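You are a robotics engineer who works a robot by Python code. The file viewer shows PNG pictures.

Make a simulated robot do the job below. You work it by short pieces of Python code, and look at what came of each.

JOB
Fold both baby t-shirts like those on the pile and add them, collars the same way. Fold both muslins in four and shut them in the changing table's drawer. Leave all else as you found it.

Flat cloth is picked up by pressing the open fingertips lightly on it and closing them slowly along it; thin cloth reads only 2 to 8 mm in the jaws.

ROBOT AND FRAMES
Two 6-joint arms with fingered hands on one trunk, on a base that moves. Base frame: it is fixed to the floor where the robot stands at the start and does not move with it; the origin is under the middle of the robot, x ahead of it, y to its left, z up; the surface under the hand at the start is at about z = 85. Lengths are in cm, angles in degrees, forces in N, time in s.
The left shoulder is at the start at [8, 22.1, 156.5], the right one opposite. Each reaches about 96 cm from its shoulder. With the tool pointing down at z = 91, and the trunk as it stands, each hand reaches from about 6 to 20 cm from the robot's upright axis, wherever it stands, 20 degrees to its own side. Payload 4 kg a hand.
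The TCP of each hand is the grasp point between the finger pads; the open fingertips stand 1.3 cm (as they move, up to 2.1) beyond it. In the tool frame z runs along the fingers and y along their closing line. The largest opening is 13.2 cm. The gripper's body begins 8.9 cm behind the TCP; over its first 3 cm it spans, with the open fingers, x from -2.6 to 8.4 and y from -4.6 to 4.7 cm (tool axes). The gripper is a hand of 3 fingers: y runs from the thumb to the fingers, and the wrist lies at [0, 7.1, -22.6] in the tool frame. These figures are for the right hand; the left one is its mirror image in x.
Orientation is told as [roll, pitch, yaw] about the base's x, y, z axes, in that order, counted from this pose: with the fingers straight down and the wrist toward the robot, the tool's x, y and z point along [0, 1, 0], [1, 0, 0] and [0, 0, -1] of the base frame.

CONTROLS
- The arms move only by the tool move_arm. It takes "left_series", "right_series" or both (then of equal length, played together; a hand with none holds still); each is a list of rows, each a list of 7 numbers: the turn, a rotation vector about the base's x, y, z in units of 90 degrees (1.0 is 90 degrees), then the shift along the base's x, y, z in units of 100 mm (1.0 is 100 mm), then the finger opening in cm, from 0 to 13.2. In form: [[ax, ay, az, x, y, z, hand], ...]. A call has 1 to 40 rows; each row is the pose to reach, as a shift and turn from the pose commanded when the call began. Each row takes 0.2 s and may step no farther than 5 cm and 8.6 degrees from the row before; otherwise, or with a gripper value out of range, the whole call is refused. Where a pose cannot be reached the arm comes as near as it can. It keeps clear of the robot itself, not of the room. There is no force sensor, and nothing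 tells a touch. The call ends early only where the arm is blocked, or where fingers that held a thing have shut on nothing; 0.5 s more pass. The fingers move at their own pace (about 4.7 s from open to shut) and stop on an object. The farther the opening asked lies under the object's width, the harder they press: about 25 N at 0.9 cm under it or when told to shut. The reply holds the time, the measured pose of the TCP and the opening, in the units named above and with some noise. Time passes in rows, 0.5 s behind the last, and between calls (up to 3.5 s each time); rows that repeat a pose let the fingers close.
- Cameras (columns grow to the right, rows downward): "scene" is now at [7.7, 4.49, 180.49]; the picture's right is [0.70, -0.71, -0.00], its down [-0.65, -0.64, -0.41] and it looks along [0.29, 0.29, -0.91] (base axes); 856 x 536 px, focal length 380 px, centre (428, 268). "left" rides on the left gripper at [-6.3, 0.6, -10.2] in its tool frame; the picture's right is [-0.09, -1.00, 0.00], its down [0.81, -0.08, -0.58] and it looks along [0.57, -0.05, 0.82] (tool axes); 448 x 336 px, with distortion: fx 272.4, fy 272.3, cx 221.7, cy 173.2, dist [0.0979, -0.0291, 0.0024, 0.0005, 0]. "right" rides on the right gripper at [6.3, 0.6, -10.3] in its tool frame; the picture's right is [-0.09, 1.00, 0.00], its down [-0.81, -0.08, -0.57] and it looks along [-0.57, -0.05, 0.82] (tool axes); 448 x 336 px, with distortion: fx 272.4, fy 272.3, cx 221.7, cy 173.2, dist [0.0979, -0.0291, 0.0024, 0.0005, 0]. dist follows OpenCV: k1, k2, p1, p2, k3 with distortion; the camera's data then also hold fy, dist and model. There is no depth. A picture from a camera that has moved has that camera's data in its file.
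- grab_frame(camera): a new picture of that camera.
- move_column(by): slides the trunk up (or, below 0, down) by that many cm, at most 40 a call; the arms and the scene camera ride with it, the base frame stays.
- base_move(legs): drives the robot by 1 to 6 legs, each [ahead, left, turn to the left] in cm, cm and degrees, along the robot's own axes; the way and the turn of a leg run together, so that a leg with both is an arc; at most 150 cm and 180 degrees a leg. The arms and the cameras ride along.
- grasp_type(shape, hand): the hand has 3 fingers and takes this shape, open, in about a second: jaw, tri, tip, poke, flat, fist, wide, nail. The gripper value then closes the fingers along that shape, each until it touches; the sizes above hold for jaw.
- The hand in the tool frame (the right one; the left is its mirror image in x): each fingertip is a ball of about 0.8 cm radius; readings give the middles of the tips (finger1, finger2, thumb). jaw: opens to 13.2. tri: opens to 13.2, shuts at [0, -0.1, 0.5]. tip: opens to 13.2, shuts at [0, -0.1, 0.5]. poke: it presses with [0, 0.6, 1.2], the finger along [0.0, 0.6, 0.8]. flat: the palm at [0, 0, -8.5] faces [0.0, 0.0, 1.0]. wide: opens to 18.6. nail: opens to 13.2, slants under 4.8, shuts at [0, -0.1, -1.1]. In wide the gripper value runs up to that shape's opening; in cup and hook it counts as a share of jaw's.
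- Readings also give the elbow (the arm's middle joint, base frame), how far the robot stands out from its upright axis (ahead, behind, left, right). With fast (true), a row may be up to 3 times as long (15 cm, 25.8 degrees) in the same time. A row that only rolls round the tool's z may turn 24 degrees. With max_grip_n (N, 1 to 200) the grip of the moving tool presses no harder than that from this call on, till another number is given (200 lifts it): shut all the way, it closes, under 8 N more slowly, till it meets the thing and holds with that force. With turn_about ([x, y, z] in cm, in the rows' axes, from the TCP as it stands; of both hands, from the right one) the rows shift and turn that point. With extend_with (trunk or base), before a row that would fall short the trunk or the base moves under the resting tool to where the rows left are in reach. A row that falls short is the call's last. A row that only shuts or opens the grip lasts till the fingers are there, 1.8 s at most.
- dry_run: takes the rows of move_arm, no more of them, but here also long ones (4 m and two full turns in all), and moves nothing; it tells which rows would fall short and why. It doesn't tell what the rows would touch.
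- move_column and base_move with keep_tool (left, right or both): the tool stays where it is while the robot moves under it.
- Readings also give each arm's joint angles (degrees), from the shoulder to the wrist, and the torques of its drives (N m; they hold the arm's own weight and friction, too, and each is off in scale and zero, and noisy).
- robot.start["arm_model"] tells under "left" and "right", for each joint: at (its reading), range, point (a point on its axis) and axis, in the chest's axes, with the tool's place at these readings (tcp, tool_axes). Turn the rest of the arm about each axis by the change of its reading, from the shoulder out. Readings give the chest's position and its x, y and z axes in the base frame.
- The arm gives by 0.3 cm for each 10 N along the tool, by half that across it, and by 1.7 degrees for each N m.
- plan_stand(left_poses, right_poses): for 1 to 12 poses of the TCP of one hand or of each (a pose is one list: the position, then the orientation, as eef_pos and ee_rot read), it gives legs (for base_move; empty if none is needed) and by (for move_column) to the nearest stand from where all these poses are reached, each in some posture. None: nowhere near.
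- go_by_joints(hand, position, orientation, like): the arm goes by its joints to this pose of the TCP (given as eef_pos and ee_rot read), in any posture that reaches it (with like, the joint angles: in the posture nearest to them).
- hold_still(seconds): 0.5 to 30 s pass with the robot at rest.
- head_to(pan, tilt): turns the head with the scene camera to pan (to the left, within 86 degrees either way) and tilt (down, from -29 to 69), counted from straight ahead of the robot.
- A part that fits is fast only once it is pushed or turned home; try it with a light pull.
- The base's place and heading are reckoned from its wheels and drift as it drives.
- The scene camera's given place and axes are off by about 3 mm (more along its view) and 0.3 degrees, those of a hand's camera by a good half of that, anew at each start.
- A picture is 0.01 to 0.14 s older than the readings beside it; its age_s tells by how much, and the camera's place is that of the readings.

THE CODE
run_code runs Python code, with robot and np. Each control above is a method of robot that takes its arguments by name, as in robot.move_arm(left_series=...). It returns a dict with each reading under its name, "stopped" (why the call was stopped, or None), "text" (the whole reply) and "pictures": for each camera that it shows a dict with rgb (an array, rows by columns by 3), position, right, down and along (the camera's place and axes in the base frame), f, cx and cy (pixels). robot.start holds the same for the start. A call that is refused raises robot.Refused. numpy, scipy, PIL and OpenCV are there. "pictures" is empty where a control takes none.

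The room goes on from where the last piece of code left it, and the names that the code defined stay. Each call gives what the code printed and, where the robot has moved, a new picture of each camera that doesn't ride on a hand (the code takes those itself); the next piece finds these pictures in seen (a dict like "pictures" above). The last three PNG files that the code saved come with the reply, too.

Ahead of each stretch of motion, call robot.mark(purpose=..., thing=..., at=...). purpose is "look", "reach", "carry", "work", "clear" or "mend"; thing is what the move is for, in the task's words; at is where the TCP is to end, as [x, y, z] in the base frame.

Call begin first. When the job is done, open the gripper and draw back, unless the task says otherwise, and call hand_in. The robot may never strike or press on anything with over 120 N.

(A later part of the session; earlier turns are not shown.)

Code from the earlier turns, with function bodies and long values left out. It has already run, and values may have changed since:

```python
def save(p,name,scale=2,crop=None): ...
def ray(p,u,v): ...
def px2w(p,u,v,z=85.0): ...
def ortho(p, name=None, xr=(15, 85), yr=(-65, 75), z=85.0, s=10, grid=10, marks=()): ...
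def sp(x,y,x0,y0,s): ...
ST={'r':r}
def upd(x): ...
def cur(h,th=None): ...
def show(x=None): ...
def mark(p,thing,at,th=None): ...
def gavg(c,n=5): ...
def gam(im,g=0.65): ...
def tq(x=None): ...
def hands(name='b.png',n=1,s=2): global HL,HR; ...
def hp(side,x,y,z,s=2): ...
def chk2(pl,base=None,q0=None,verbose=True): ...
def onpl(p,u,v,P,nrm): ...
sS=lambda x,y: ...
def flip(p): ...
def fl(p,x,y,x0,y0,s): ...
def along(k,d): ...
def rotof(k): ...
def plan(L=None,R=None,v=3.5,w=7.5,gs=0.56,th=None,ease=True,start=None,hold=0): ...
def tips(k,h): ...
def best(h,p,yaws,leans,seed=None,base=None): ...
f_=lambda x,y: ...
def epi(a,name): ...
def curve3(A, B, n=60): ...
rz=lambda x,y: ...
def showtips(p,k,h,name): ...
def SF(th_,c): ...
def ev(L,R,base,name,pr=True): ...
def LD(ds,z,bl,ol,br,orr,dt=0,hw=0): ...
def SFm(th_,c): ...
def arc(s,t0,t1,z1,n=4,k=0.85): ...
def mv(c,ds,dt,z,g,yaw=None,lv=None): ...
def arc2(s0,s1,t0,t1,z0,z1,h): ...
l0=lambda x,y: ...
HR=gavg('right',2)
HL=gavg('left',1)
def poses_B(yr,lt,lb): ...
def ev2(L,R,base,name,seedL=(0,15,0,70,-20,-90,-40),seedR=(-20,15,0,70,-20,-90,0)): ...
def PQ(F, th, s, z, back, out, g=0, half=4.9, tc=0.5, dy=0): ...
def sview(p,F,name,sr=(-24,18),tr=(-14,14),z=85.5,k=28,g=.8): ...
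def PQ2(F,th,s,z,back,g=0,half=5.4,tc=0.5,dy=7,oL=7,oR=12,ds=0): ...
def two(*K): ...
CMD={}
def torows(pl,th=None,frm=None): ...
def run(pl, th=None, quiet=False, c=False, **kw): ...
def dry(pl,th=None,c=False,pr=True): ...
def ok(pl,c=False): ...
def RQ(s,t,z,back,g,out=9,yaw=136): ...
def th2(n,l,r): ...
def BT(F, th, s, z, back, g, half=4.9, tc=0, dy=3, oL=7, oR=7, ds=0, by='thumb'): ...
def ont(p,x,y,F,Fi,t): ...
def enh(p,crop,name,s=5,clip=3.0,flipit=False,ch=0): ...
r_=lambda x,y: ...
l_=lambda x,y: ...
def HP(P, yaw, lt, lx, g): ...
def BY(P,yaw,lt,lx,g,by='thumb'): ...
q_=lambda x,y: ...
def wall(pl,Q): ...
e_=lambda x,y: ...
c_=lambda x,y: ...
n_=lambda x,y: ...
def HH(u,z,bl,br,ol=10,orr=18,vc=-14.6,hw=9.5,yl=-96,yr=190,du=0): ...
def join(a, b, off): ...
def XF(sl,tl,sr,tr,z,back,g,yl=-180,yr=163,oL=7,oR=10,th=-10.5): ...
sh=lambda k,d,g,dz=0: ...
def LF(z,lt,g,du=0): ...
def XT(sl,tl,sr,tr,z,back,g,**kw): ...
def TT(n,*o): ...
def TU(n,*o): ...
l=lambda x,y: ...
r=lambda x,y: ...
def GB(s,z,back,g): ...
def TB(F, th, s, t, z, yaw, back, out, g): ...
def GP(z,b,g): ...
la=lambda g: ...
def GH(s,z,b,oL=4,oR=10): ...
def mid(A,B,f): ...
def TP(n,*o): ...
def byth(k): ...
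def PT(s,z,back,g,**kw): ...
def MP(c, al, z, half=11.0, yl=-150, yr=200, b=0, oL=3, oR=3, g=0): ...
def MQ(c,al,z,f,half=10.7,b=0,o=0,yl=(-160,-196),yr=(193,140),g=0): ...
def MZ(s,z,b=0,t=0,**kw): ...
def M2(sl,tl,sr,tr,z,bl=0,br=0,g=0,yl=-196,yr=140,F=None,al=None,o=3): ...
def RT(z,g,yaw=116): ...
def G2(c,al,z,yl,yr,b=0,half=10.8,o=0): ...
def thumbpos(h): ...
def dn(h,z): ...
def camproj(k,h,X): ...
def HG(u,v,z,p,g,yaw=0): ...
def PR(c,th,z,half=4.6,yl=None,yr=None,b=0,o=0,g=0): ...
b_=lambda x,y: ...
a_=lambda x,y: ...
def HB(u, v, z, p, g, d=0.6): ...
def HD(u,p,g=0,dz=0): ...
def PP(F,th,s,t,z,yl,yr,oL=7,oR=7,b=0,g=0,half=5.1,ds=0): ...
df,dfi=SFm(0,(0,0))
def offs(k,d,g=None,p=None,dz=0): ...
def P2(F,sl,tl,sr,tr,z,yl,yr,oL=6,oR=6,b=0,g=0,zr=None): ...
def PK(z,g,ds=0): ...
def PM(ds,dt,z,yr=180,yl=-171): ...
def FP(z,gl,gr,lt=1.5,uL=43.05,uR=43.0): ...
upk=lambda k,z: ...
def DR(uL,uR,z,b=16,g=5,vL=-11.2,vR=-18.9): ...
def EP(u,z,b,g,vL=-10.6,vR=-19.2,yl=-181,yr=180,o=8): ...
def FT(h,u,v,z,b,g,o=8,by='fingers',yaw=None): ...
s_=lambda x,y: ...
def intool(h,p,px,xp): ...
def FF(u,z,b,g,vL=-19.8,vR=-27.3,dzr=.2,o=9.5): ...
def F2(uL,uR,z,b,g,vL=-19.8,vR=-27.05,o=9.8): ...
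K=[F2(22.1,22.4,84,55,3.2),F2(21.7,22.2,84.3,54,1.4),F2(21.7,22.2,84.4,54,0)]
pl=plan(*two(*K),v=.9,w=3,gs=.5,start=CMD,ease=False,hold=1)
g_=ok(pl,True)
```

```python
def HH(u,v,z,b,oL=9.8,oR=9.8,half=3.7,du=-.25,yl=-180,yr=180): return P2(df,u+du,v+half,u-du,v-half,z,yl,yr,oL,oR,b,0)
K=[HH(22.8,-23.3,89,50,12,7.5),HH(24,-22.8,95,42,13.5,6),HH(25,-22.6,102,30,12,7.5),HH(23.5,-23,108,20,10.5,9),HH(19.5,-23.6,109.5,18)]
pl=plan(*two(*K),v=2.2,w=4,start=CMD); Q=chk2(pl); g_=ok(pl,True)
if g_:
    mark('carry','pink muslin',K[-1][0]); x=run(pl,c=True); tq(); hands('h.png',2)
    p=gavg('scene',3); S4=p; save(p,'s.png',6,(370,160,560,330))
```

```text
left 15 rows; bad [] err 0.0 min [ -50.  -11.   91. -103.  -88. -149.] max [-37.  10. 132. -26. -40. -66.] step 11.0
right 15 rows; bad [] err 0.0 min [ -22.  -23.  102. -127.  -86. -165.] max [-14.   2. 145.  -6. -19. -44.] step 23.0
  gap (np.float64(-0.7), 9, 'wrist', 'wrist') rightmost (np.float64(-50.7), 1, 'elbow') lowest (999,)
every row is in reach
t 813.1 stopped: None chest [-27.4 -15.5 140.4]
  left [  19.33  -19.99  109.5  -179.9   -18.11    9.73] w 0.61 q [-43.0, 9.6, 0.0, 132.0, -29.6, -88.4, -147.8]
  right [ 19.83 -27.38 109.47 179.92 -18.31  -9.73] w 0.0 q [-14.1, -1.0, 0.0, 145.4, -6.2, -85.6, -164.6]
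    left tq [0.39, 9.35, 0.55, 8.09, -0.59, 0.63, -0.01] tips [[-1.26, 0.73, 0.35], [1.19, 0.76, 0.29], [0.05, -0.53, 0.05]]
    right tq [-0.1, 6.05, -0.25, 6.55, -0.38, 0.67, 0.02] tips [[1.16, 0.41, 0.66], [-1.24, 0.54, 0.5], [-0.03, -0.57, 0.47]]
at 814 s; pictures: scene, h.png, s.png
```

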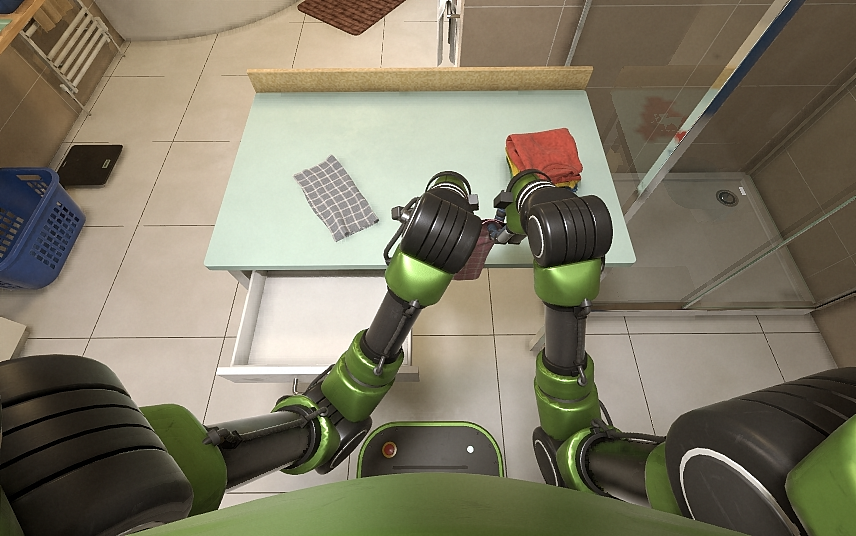

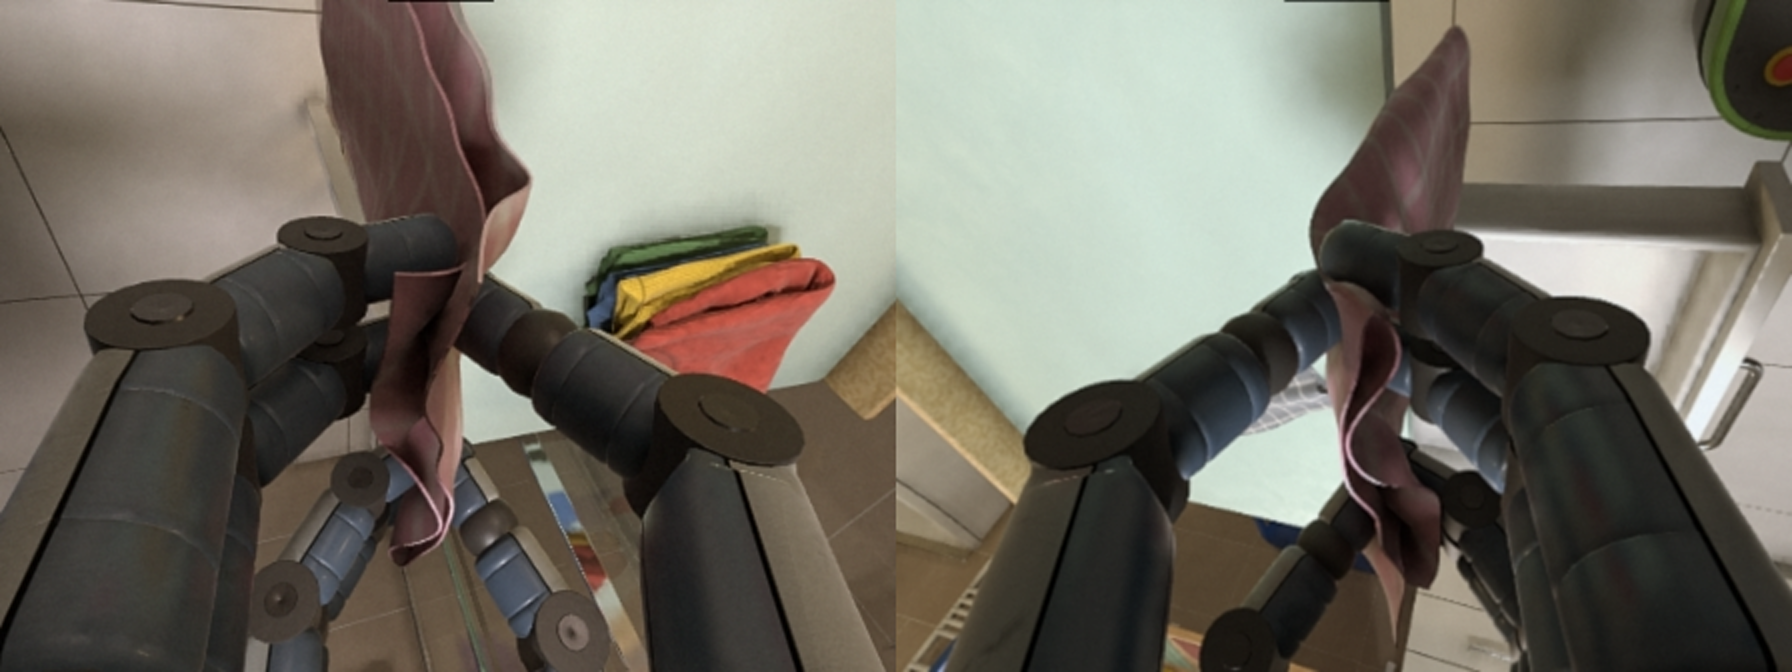

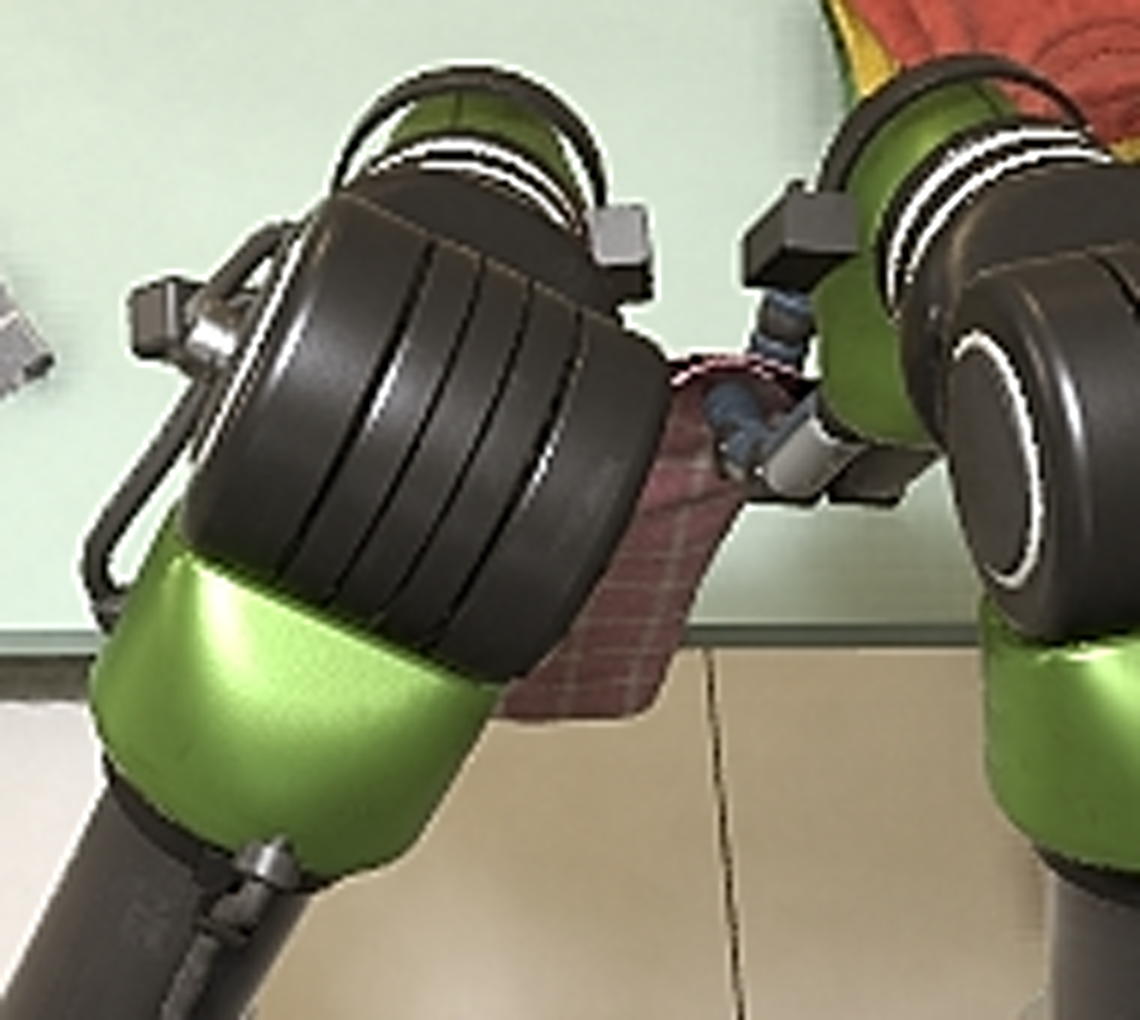

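```python
for dv,dz in((23.5,0),(23.5,4),(21,4)):
    K=[HH(12,-.6,104,18),HH(7.5,-.6,99,18),HH(14,-.6,92,20),HH(21,-.6,85.5,22),HH(15,-.6,83,22),HH(11.3,-.6,76.8,22),HH(9.8,-.6,78,22)]
    Q=ev2(*two(*K),(0,dv,0,dz),str((dv,dz)),ST['r']['left_joint angles'],ST['r']['right_joint angles']); print('    j5',Q['left'][:,4].round(),Q['right'][:,4].round(),'j4',Q['right'][:,3].round(),'j1',Q['left'][:,0].round(),Q['right'][:,0].round())
    K=[(FT('left',26.5,20.5,78.5,54,8.8,9),FT('right',26.5,12,78.5,54,8.8,9)),(FT('left',22,20.5,84.3,52,0,9),FT('right',22,12,84.3,52,0,9)),HH(25,16.2,102,30,8,8,4.2),HH(7.5,16.5,99,18,8,8,4.2),HH(21,16.5,85.5,22,8,8,4.2),HH(11.3,16.5,76.8,22,8,8,4.2)]
    Q=ev2(*two(*K),(0,dv,0,dz),'  grey',(-20,-20,0,90,-130,-30,-40),(-50,-10,0,90,-110,-50,-60)); print('    j5',Q['left'][:,4].round(),Q['right'][:,4].round())
```

```text
(23.5, 0) errL [0.0, 0.0, 0.0, 0.0, 0.0, 0.0, 0.0] errR [2.7, 1.3, 0.0, 0.0, 0.0, 0.0, 0.0]
    gap [(-0.4, 'wri', 'wri'), (0.1, 'wri', 'wri'), (0.2, 'wri', 'wri'), (0.3, 'wri', 'wri'), (0.6, 'box', 'box'), (0.6, 'box', 'box'), (0.6, 'box', 'box')]
    j6 [-84. -81. -64. -49. -51. -50. -53.] [-72. -59. -46. -34. -29. -20. -22.] j7 [-137. -126. -123. -120. -109.  -93.  -93.] [-159. -150. -154. -157. -146. -124. -121.]
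    j5 [-37. -43. -42. -43. -51. -60. -60.] [-11. -18. -13. -11. -21. -41. -42.] j4 [147. 147. 132. 114. 116. 107. 110.] j1 [-53. -60. -51. -43. -50. -56. -59.] [-19. -24. -18. -13. -17. -21. -23.]
  grey errL [0.0, 0.0, 0.0, 1.5, 0.0, 0.0] errR [0.0, 0.0, 0.0, 0.0, 0.0, 0.0]
    gap [(0.7, 'wri', 'wri'), (1.0, 'box', 'box'), (-0.9, 'wri', 'wri'), (-0.2, 'wri', 'wri'), (-0.1, 'wri', 'wri'), (0.7, 'box', 'box')]
    j6 [-22. -21. -52. -59. -35. -21.] [-42. -48. -62. -82. -50. -51.] j7 [ -19.  -37. -162. -151. -157. -123.] [ -54.  -67. -138. -127. -121.  -95.]
    j5 [-152. -134.  -11.  -19.  -13.  -43.] [-114. -102.  -39.  -44.  -44.  -60.]
(23.5, 4) errL [0.0, 0.0, 0.0, 0.0, 0.0, 0.0, 0.0] errR [0.0, 0.0, 0.0, 0.0, 0.0, 0.0, 0.0]
    gap [(-0.0, 'wri', 'wri'), (0.5, 'wri', 'wri'), (0.5, 'wri', 'wri'), (0.5, 'wri', 'wri'), (0.6, 'box', 'box'), (0.6, 'box', 'box'), (0.6, 'box', 'box')]
    j6 [-78. -75. -59. -44. -47. -47. -50.] [-63. -51. -39. -28. -23. -16. -18.] j7 [-132. -120. -118. -113. -102.  -85.  -86.] [-157. -147. -152. -154. -140. -109. -108.]
    j5 [-38. -44. -44. -47. -55. -66. -65.] [-11. -19. -15. -13. -26. -54. -55.] j4 [145. 142. 126. 107. 108.  99. 102.] j1 [-53. -60. -51. -43. -50. -56. -59.] [-19. -24. -18. -13. -17. -21. -23.]
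  grey errL [0.0, 0.0, 0.0, 0.0, 0.0, 0.0] errR [0.0, 0.0, 0.0, 0.0, 0.0, 0.0]
    gap [(0.2, 'wri', 'wri'), (0.5, 'wri', 'wri'), (-0.8, 'wri', 'wri'), (0.1, 'wri', 'wri'), (0.2, 'wri', 'wri'), (0.7, 'box', 'box')]
    j6 [-29. -26. -45. -52. -28. -17.] [-46. -50. -57. -76. -46. -48.] j7 [ -12.  -26. -160. -147. -153. -109.] [ -44.  -58. -132. -122. -114.  -87.]
    j5 [-158. -143.  -12.  -21.  -15.  -56.] [-121. -108.  -41.  -45.  -48.  -65.]
(21, 4) errL [0.0, 0.0, 0.0, 0.0, 0.0, 0.0, 0.0] errR [0.0, 0.0, 0.0, 0.0, 0.0, 0.0, 0.0]
    gap [(-0.0, 'wri', 'wri'), (0.6, 'wri', 'wri'), (0.5, 'wri', 'wri'), (0.5, 'wri', 'wri'), (0.6, 'box', 'box'), (0.6, 'box', 'box'), (0.6, 'box', 'box')]
    j6 [-76. -73. -56. -42. -45. -44. -47.] [-65. -55. -42. -30. -27. -22. -25.] j7 [-134. -122. -120. -116. -104.  -86.  -87.] [-151. -139. -143. -144. -128. -100.  -99.]
    j5 [-36. -43. -42. -45. -54. -66. -65.] [-17. -27. -23. -22. -36. -61. -61.] j4 [144. 141. 125. 106. 108.  98. 101.] j1 [-49. -57. -48. -40. -47. -53. -56.] [-26. -32. -24. -19. -24. -28. -31.]
  grey errL [1.6, 0.0, 0.0, 0.0, 0.0, 0.0] errR [0.0, 0.0, 0.0, 0.0, 0.0, 0.0]
    gap [(0.2, 'wri', 'wri'), (0.3, 'wri', 'wri'), (-0.7, 'wri', 'wri'), (0.1, 'wri', 'wri'), (0.3, 'wri', 'wri'), (0.7, 'box', 'box')]
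    j6 [-27. -23. -44. -48. -27. -11.] [-49. -52. -58. -78. -48. -51.] j7 [  -3.  -13. -166. -158. -165. -128.] [ -46.  -59. -130. -121. -111.  -86.]
    j5 [-164. -158.   -6.  -11.   -6.  -40.] [-119. -106.  -44.  -46.  -50.  -65.]
at 814 s; pictures: none, as the robot has not moved
```

```python
mark('carry','pink muslin',[8,3,101])
x=upd(robot.base_move(legs=[[0,23,0]])); x=upd(robot.move_column(by=3)); show(x)
for h in('left','right'): CMD[h]=np.array(cur(h)); CMD[h][6]=0
K=[HH(14,-.5,107.5,19),HH(9.5,-.4,102.5,19),HH(8.3,-.4,100.3,19)]
pl=plan(*two(*K),v=1.8,w=4,start=CMD); Q=chk2(pl); g_=ok(pl,True)
if g_:
    x=run(pl,c=True); tq(); hands('h.png',3)
    p=gavg('scene',4); S5=p; save(p,'s.png',5,(320,200,560,420))
```

```text
t 817.5 stopped: None chest [-27.6   8.1 143.4]
  left [  19.12    3.68  112.44 -179.79  -18.03    9.7 ] w 0.61 q [-43.0, 9.5, 0.0, 132.0, -29.5, -88.4, -147.7]
  right [ 19.6   -3.73 112.41 180.01 -18.19  -9.76] w 0.0 q [-14.2, -1.2, 0.0, 145.4, -6.3, -85.6, -164.5]
left 11 rows; bad [] err 0.0 min [ -59.  -13.  131.  -44.  -87. -147.] max [ -43.    8.  134.  -30.  -76. -124.] step 3.0
right 11 rows; bad [2, 3, 4, 5, 6, 7] err 1.1 min [ -24.  -34.  145.  -18.  -84. -164.] max [ -15.   -3.  147.   -7.  -54. -149.] step 4.0
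  gap (np.float64(-0.5), 0, 'wrist', 'wrist') rightmost (np.float64(-30.1), 10, 'elbow') lowest (999,)
right hand would fall short: row 3, 4, 5, 6, 7, 8, 9, 10 (row 3: joint 3 at its end (1 is at the shoulder); short by 1.8 cm and 0.0 degrees; another posture of the arm reaches the last pose; with extend_with the robot looks for a place from which the rows are in reach)
at 818 s; pictures: scene
```

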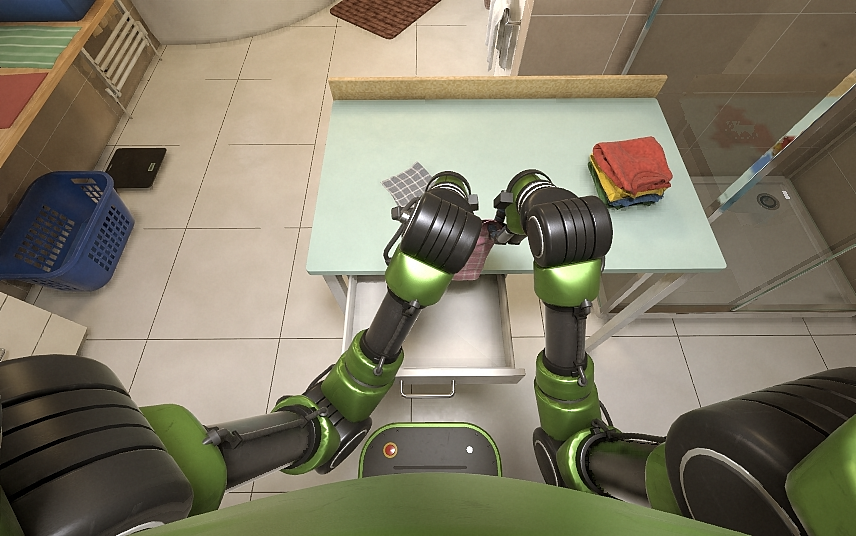

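```python
K=[HH(18,-.2,108,18),HH(14,-.4,103,18),HH(8.5,-.4,100.0,19)]
pl=plan(*two(*K),v=1.8,w=4,start=CMD); Q=chk2(pl); g_=ok(pl,True)
if g_:
    x=run(pl,c=True); tq(); hands('h.png',3)
    p=gavg('scene',4); S5=p; save(p,'s.png',5,(320,200,560,420))
```

```text
left 12 rows; bad [] err 0.0 min [ -59.  -13.  130.  -44.  -87. -147.] max [ -42.    8.  131.  -29.  -75. -124.] step 3.0
right 12 rows; bad [] err 0.0 min [ -24.  -33.  143.  -18.  -84. -164.] max [ -14.   -2.  144.   -7.  -54. -149.] step 3.0
  gap (np.float64(-0.5), 0, 'wrist', 'wrist') rightmost (np.float64(-30.0), 11, 'elbow') lowest (999,)
every row is in reach
t 821.4 stopped: None chest [-27.6   8.1 143.4]
  left [   8.33    3.28  100.08 -179.8   -19.23    9.66] w 0.61 q [-59.5, -12.7, 0.0, 130.9, -44.5, -76.5, -123.4]
  right [  8.77  -4.1  100.13 180.13 -19.28  -9.86] w 0.0 q [-23.2, -34.1, 0.0, 144.9, -17.7, -53.3, -149.7]
    left tq [0.35, 4.44, 0.31, 9.16, -0.69, 0.38, 0.03] tips [[-1.26, 0.73, 0.35], [1.19, 0.76, 0.29], [0.05, -0.53, 0.05]]
    right tq [-0.01, -2.18, -0.02, 8.94, -0.53, 0.71, -0.04] tips [[1.16, 0.41, 0.66], [-1.24, 0.54, 0.5], [-0.03, -0.57, 0.47]]
at 822 s; pictures: scene, h.png, s.png
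```

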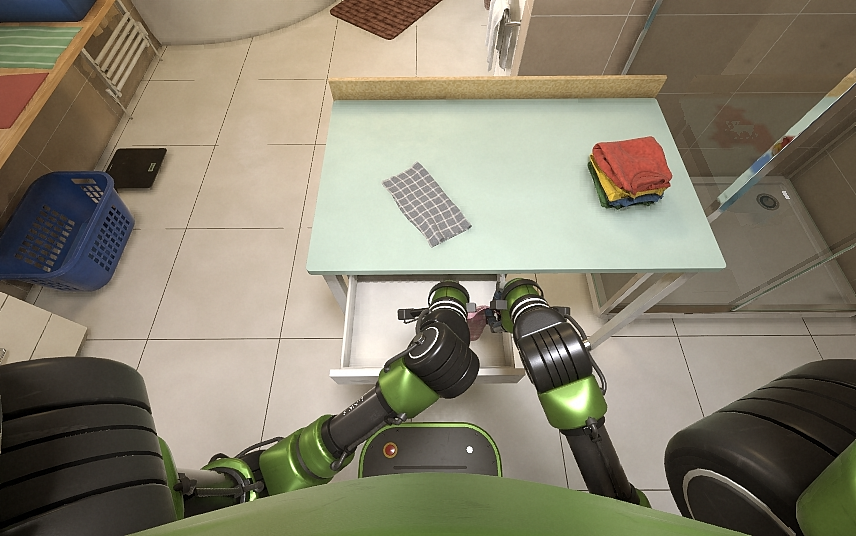

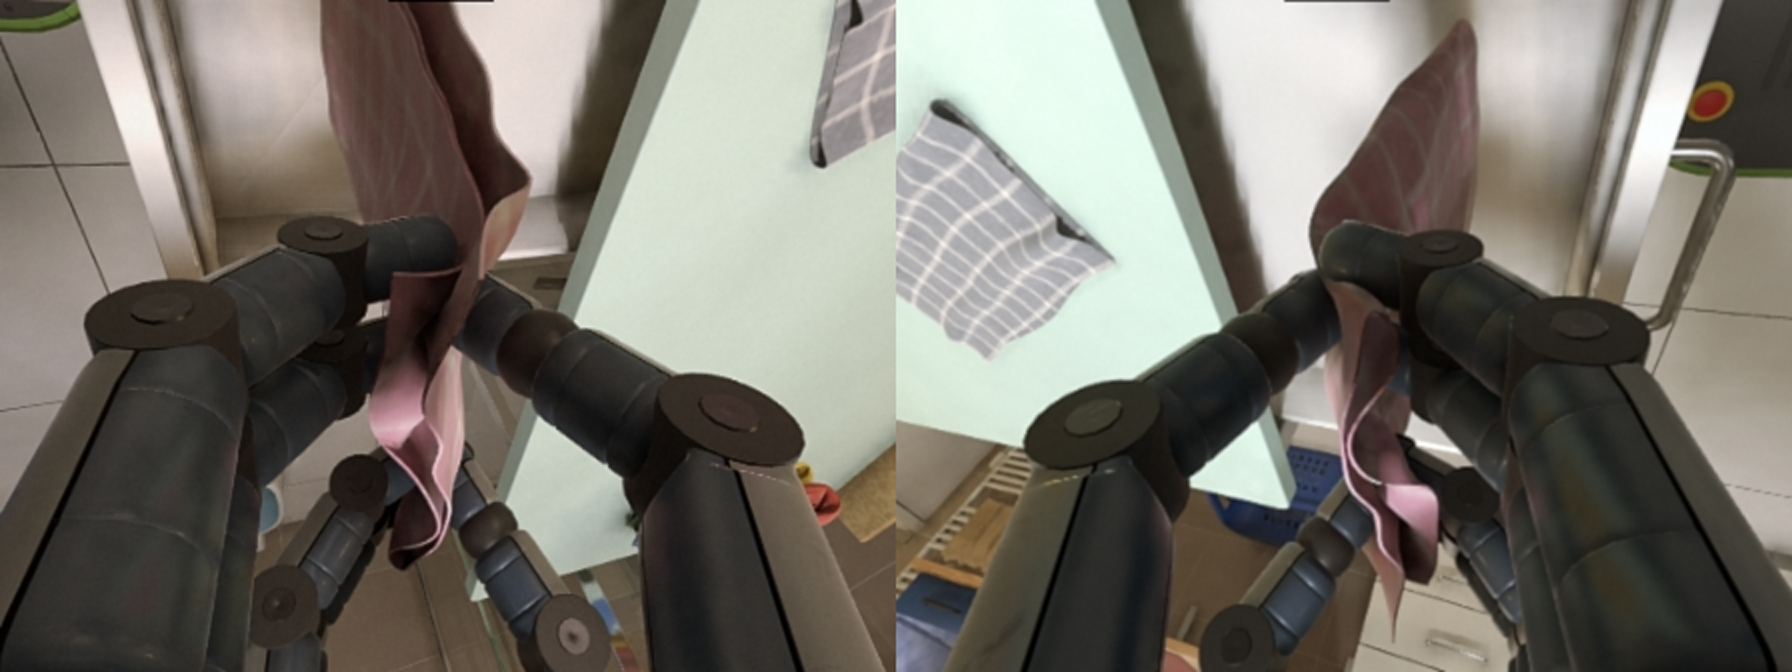

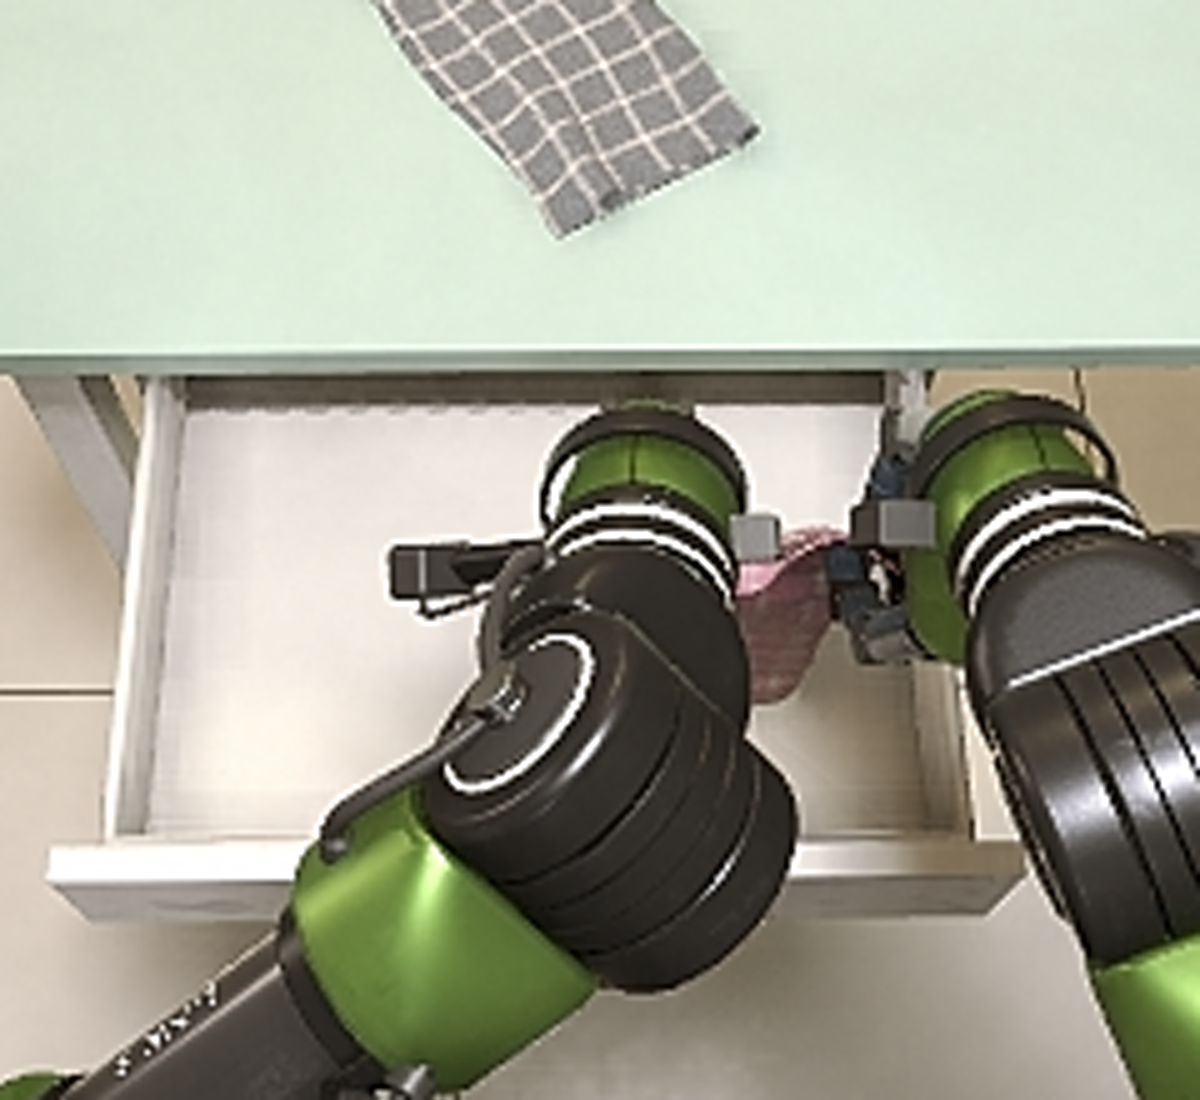

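```python
hands('h.png',8); S5=gavg('scene',8)
save(gam(S5['rgb'],1.8),'a.png',12,(335,268,375,375)); save(gam(HR['rgb'],1.3),'b.png',8,(170,170,310,260)); save(gam(HL['rgb'],.9),'c.png',5,(60,70,310,160))
s_=lambda x,y:(S5,*sp(x,y,320,200,5))
TU('bottom fold corner',s_(785,700),r(1462,20))
```

```text
bottom fold corner [ 9.9 -3.4 77.6] [array([-0.1, -0.1]), array([ 0.3, -0.2])]
at 822 s; pictures: a.png, b.png, c.png
```

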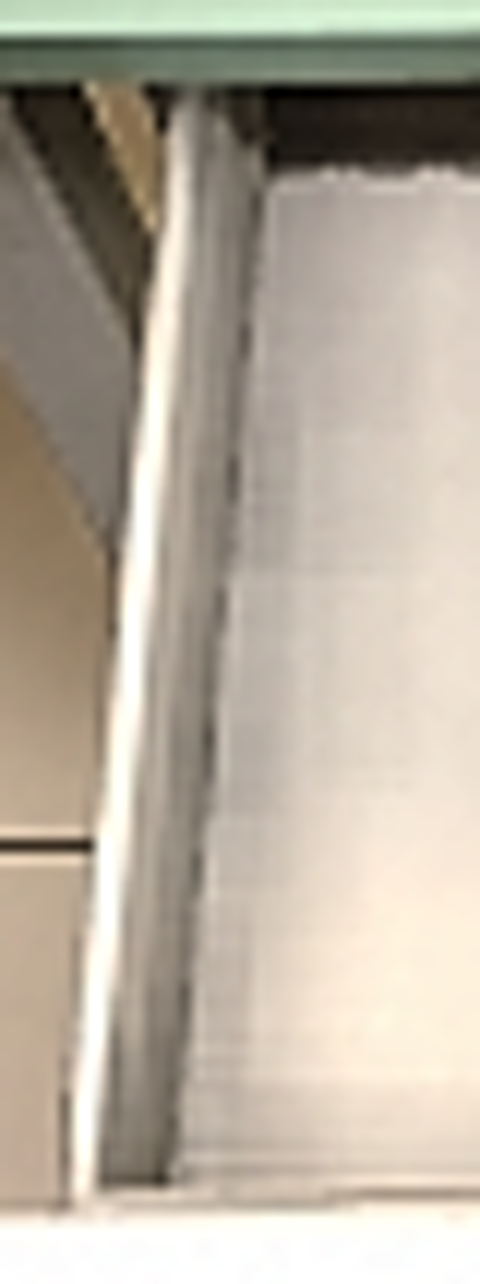

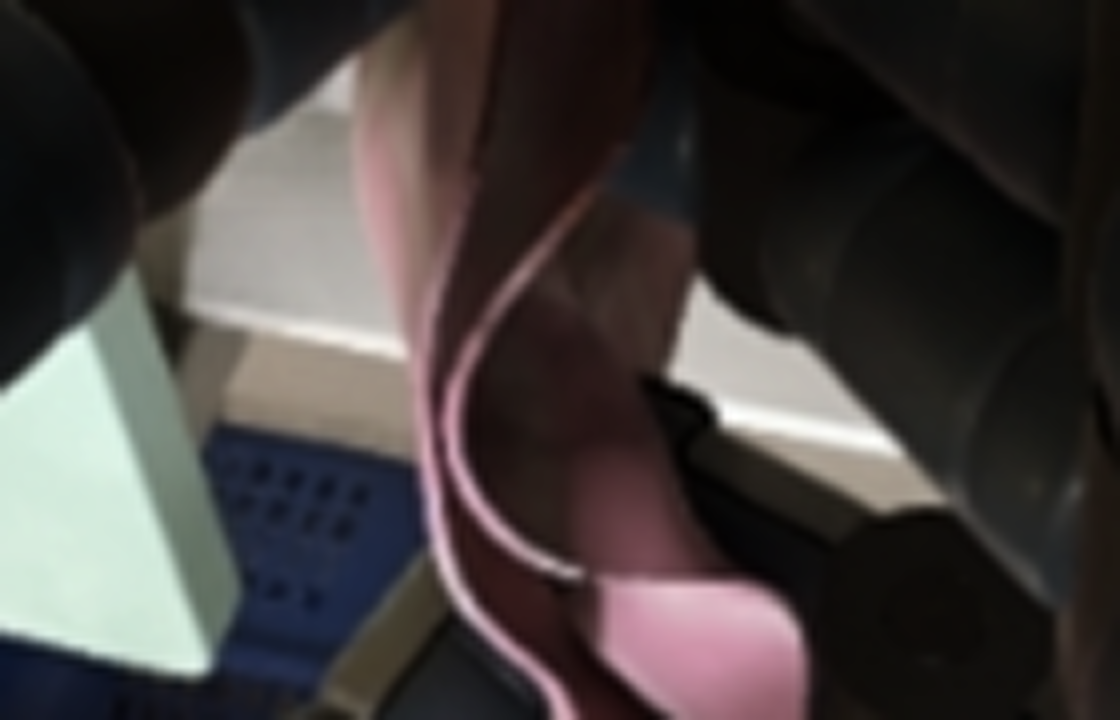

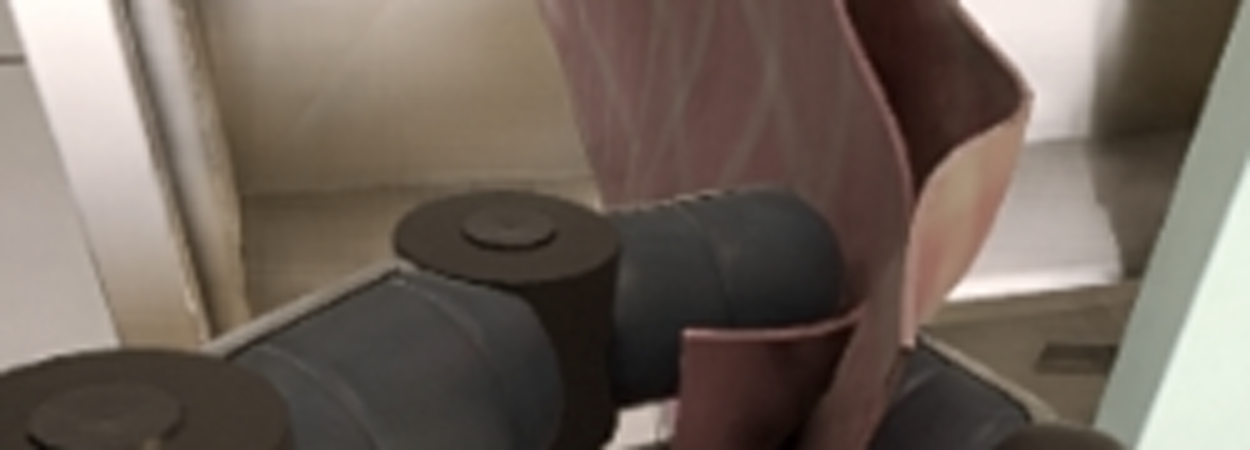

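```python
def linevz(p,px):
    d=ray(p,*px); o=np.array(p['position']); return o,d
def meet(a,b,sl=.014):
    # a line along u (drifting by sl) seen by two cameras
    (o1,d1),(o2,d2)=a,b; f=lambda X:np.array([X[1]-sl*X[0],X[2]])
    t=np.linalg.solve(np.c_[f(d1),-f(d2)],f(o2)-f(o1)); return (o1+d1*t[0]).round(1),(o2+d2*t[1]).round(1)
print('left floor',meet(linevz(S5,sp(240,420,335,268,12)),linevz(HR,sp(330,112,170,170,8))))
print('left top inner',meet(linevz(S5,sp(168,420,335,268,12)),linevz(HR,sp(300,326,170,170,8))))
for z in(74,74.5,75,75.5): print(z,'right floor L',px2w(HL,*sp(300,192,60,70,5),z).round(1),px2w(HL,*sp(1060,141,60,70,5),z).round(1),'scene',px2w(S5,*sp(917,800,320,200,5),z).round(1),px2w(S5,*sp(886,415,320,200,5),z).round(1),'left',px2w(S5,*sp(240,420,335,268,12),z).round(1))
print('right top inner',px2w(HL,*sp(1040,280,60,70,5),80.7).round(1),'front inner top',px2w(HL,*sp(150,20,60,70,5),80.7).round(1),px2w(HL,*sp(110,20,60,70,5),82).round(1),'floor front',px2w(HL,*sp(240,190,60,70,5),74.7).round(1))
```

```text
left floor (array([20.7, 27.9, 74.6]), array([23.5, 28. , 74.6]))
left top inner (array([17.9, 28. , 81.1]), array([22. , 28.1, 81.1]))
74 right floor L [  4.1 -10.2  74. ] [ 27. -10.  74.] scene [  5.9 -10.2  74. ] [ 27.1 -10.3  74. ] left [20.9 28.1 74. ]
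74.5 right floor L [ 4.1 -9.9 74.5] [26.7 -9.7 74.5] scene [  5.8 -10.1  74.5] [ 26.8 -10.2  74.5] left [20.7 28.  74.5]
75 right floor L [ 4.1 -9.6 75. ] [26.4 -9.4 75. ] scene [  5.7 -10.   75. ] [ 26.6 -10.1  75. ] left [20.5 27.9 75. ]
75.5 right floor L [ 4.1 -9.3 75.5] [26.  -9.1 75.5] scene [ 5.6 -9.9 75.5] [ 26.4 -10.   75.5] left [20.3 27.8 75.5]
right top inner [ 23.3 -10.3  80.7] front inner top [ 2.1 -2.2 80.7] [ 1.5 -1.6 82. ] floor front [ 2.7 -9.6 74.7]
at 822 s; pictures: none, as the robot has not moved
```

```python
K=[HH(7.7,-.4,98.3,19),HH(8.5,-.4,96.7,19),HH(12,-.4,93,20),HH(16.5,-.4,88.8,21),HH(20.6,-.4,85.0,22)]
pl=plan(*two(*K),v=1.6,w=4,start=CMD); Q=chk2(pl); g_=ok(pl,True)
if g_:
    mark('work','pink muslin',K[-1][0]); x=run(pl,c=True); tq(); hands('h.png',3)
    p=gavg('scene',4); S5=p; ortho(p,'o.png',(0,28),(-12,18),74.7,30,5)
```

```text
left 15 rows; bad [] err 0.0 min [ -60.  -15.   97.  -47.  -75. -123.] max [ -43.   -5.  130.  -44.  -45. -114.] step 3.0
right 15 rows; bad [] err 0.0 min [ -24.  -35.  108.  -20.  -53. -154.] max [ -14.  -18.  144.  -14.  -29. -146.] step 3.0
  gap (np.float64(0.3), 0, 'wrist', 'wrist') rightmost (np.float64(-30.7), 1, 'elbow') lowest (999,)
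every row is in reach
t 825.9 stopped: None chest [-27.5   8.1 143.4]
  left [  20.46    3.35   85.05 -180.13  -21.69    9.66] w 0.61 q [-43.2, -5.4, 0.0, 97.5, -46.6, -45.4, -114.3]
  right [ 20.94  -4.04  85.06 180.26 -21.98 -10.17] w 0.0 q [-13.2, -18.2, 0.0, 108.7, -12.2, -28.4, -155.2]
    left tq [0.65, 5.91, 0.67, 10.35, -0.67, 0.41, 0.08] tips [[-1.26, 0.73, 0.35], [1.19, 0.76, 0.29], [0.05, -0.53, 0.05]]
    right tq [0.47, 2.93, 0.13, 8.88, -0.32, 0.87, 0.1] tips [[1.16, 0.41, 0.66], [-1.24, 0.54, 0.5], [-0.03, -0.57, 0.47]]
at 826 s; pictures: scene, h.png, o.png
```

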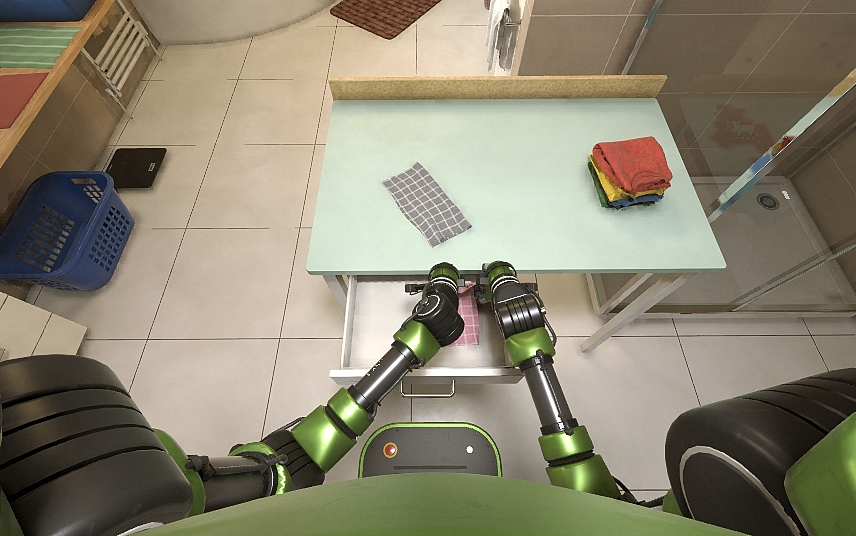

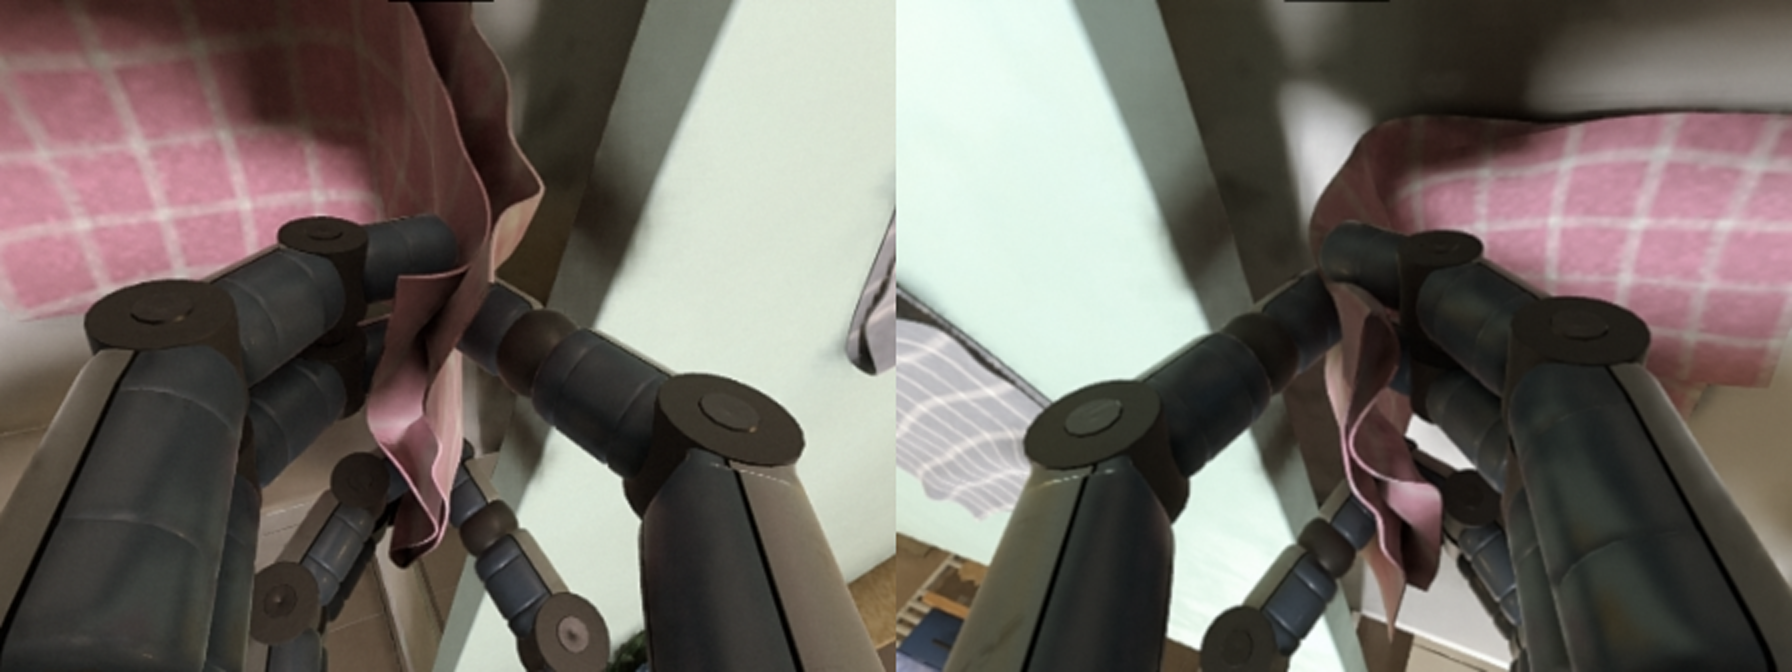

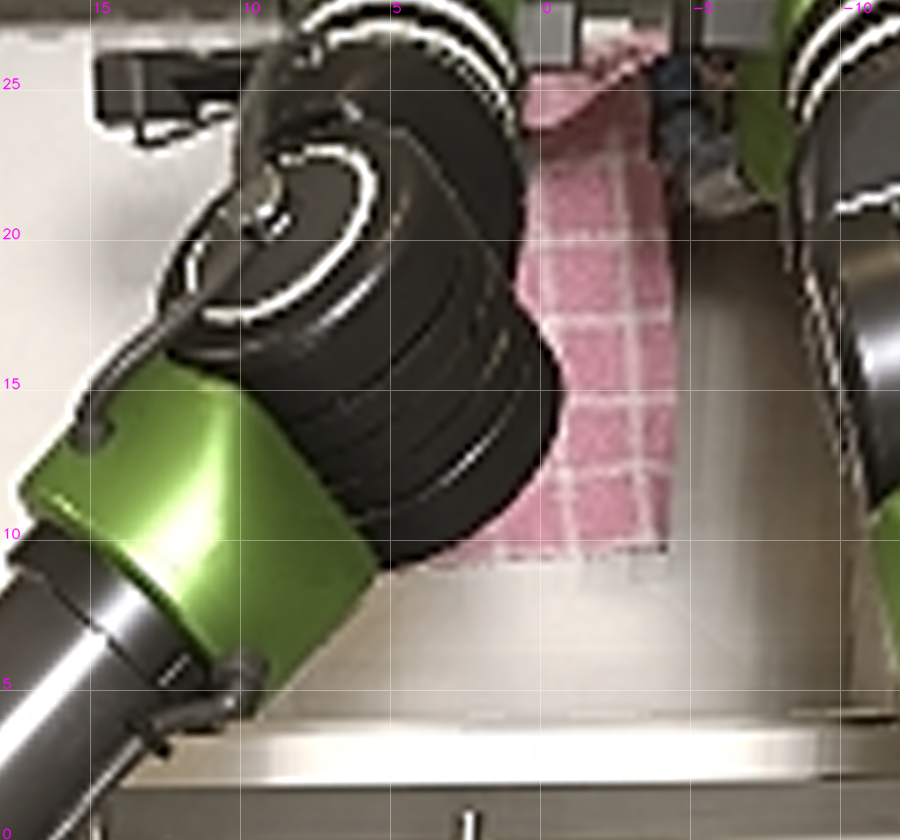

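```python
for n,o,z in(('inner corner',('r',1775,388),74.8),('outer corner',('r',1683,425),74.5),('outer corner2',('r',1707,388),74.5),('side',('r',1660,381),74.8),('fold side',('r',1650,112),75),('fold side2',('r',1780,112),75),('fold bend',('r',1400,118),76),('L fold',('l',20,320),75)): print(n,hp(*o,z))
TU('tail top corner',l(497,283),r(1393,643)); TU('tail low corner',l(399,276),r(1430,592)); TU('tail fold',l(402,567),r(1385,312)); print(cur('left')[:3],cur('right')[:3])
save(gam(HR['rgb'],.7),'a.png',6,(330,130,448,260))
```

```text
inner corner [ 8.5  6.2 74.8]
outer corner [10.5  9.7 74.5]
outer corner2 [10.3  7.1 74.5]
side [12.   6.9 74.8]
fold side [15.1 -4.2 75. ]
fold side2 [12.1 -4.2 75. ]
fold bend [22.3 -4.4 76. ]
L fold [ 9.3 -3.5 75. ]
tail top corner [19.5  6.7 88.1] [array([-3.2, -0.6]), array([-1.4,  0.4])]
tail low corner [18.7  5.8 86.5] [array([-1.3, -0.1]), array([-0.7, -0. ])]
tail fold [19.5 -5.7 86.5] [array([-2.3, -0.2]), array([-4. ,  0.5])]
[20.45551409  3.34690058 85.05      ] [20.93908296 -4.03525772 85.06      ]
at 826 s; pictures: a.png
```

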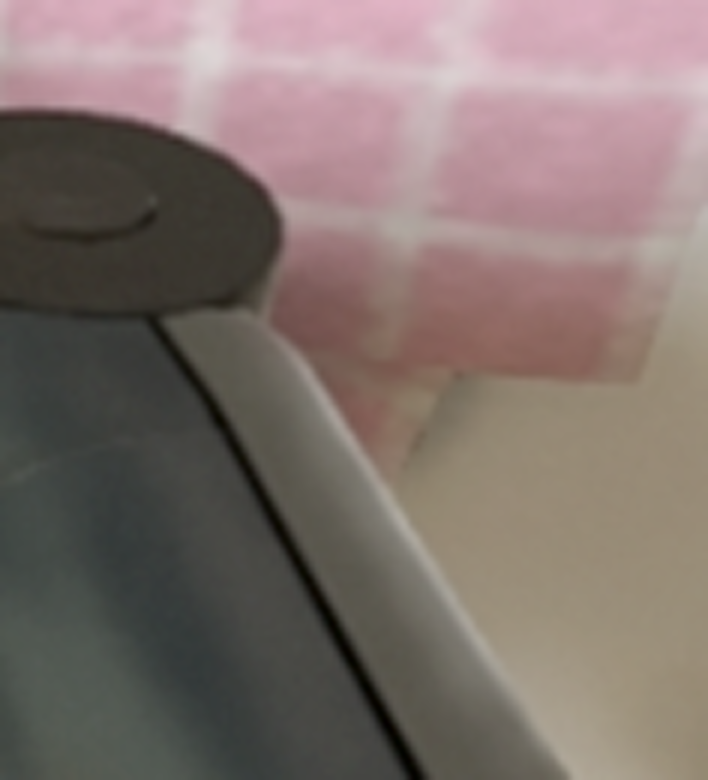

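```python
K=[HH(17.3,.2,83.7,22),HH(14.1,.8,80.9,22),HH(12.5,1.2,78.2,21),HH(12.2,1.25,77.2,20)]
pl=plan(*two(*K),v=1.4,w=4,start=CMD); Q=chk2(pl); g_=ok(pl,True)
if g_:
    mark('work','pink muslin',K[-1][0]); x=run(pl,c=True); tq(); hands('h.png',3)
    p=gavg('scene',4); S5=p; ortho(p,'o.png',(0,28),(-12,18),75,30,5)
```

```text
left 11 rows; bad [] err 0.0 min [ -51.  -14.   92.  -59.  -46. -113.] max [-43.  -6.  99. -47. -44. -94.] step 3.0
right 11 rows; bad [] err 0.0 min [ -24.  -26.  101.  -44.  -28. -152.] max [ -14.  -19.  109.  -15.  -22. -118.] step 5.0
  gap (np.float64(0.5), 0, 'wrist', 'wrist') rightmost (np.float64(-28.1), 9, 'elbow') lowest (999,)
every row is in reach
t 828.7 stopped: None chest [-27.6   8.1 143.4]
  left [  11.95    4.97   77.24 -179.98  -20.2     9.58] w 0.61 q [-51.9, -13.2, 0.0, 92.2, -59.6, -45.1, -93.4]
  right [ 12.51  -2.39  77.26 180.06 -20.3   -9.98] w 0.0 q [-23.5, -25.8, 0.0, 101.2, -44.3, -21.1, -118.2]
    left tq [0.21, 3.89, 0.59, 9.54, -0.64, 0.1, 0.07] tips [[-1.26, 0.73, 0.35], [1.19, 0.76, 0.29], [0.05, -0.53, 0.05]]
    right tq [-0.06, 0.09, 0.2, 8.01, -0.3, 0.21, -0.1] tips [[1.16, 0.41, 0.66], [-1.24, 0.54, 0.5], [-0.03, -0.57, 0.47]]
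at 829 s; pictures: scene, h.png, o.png
```

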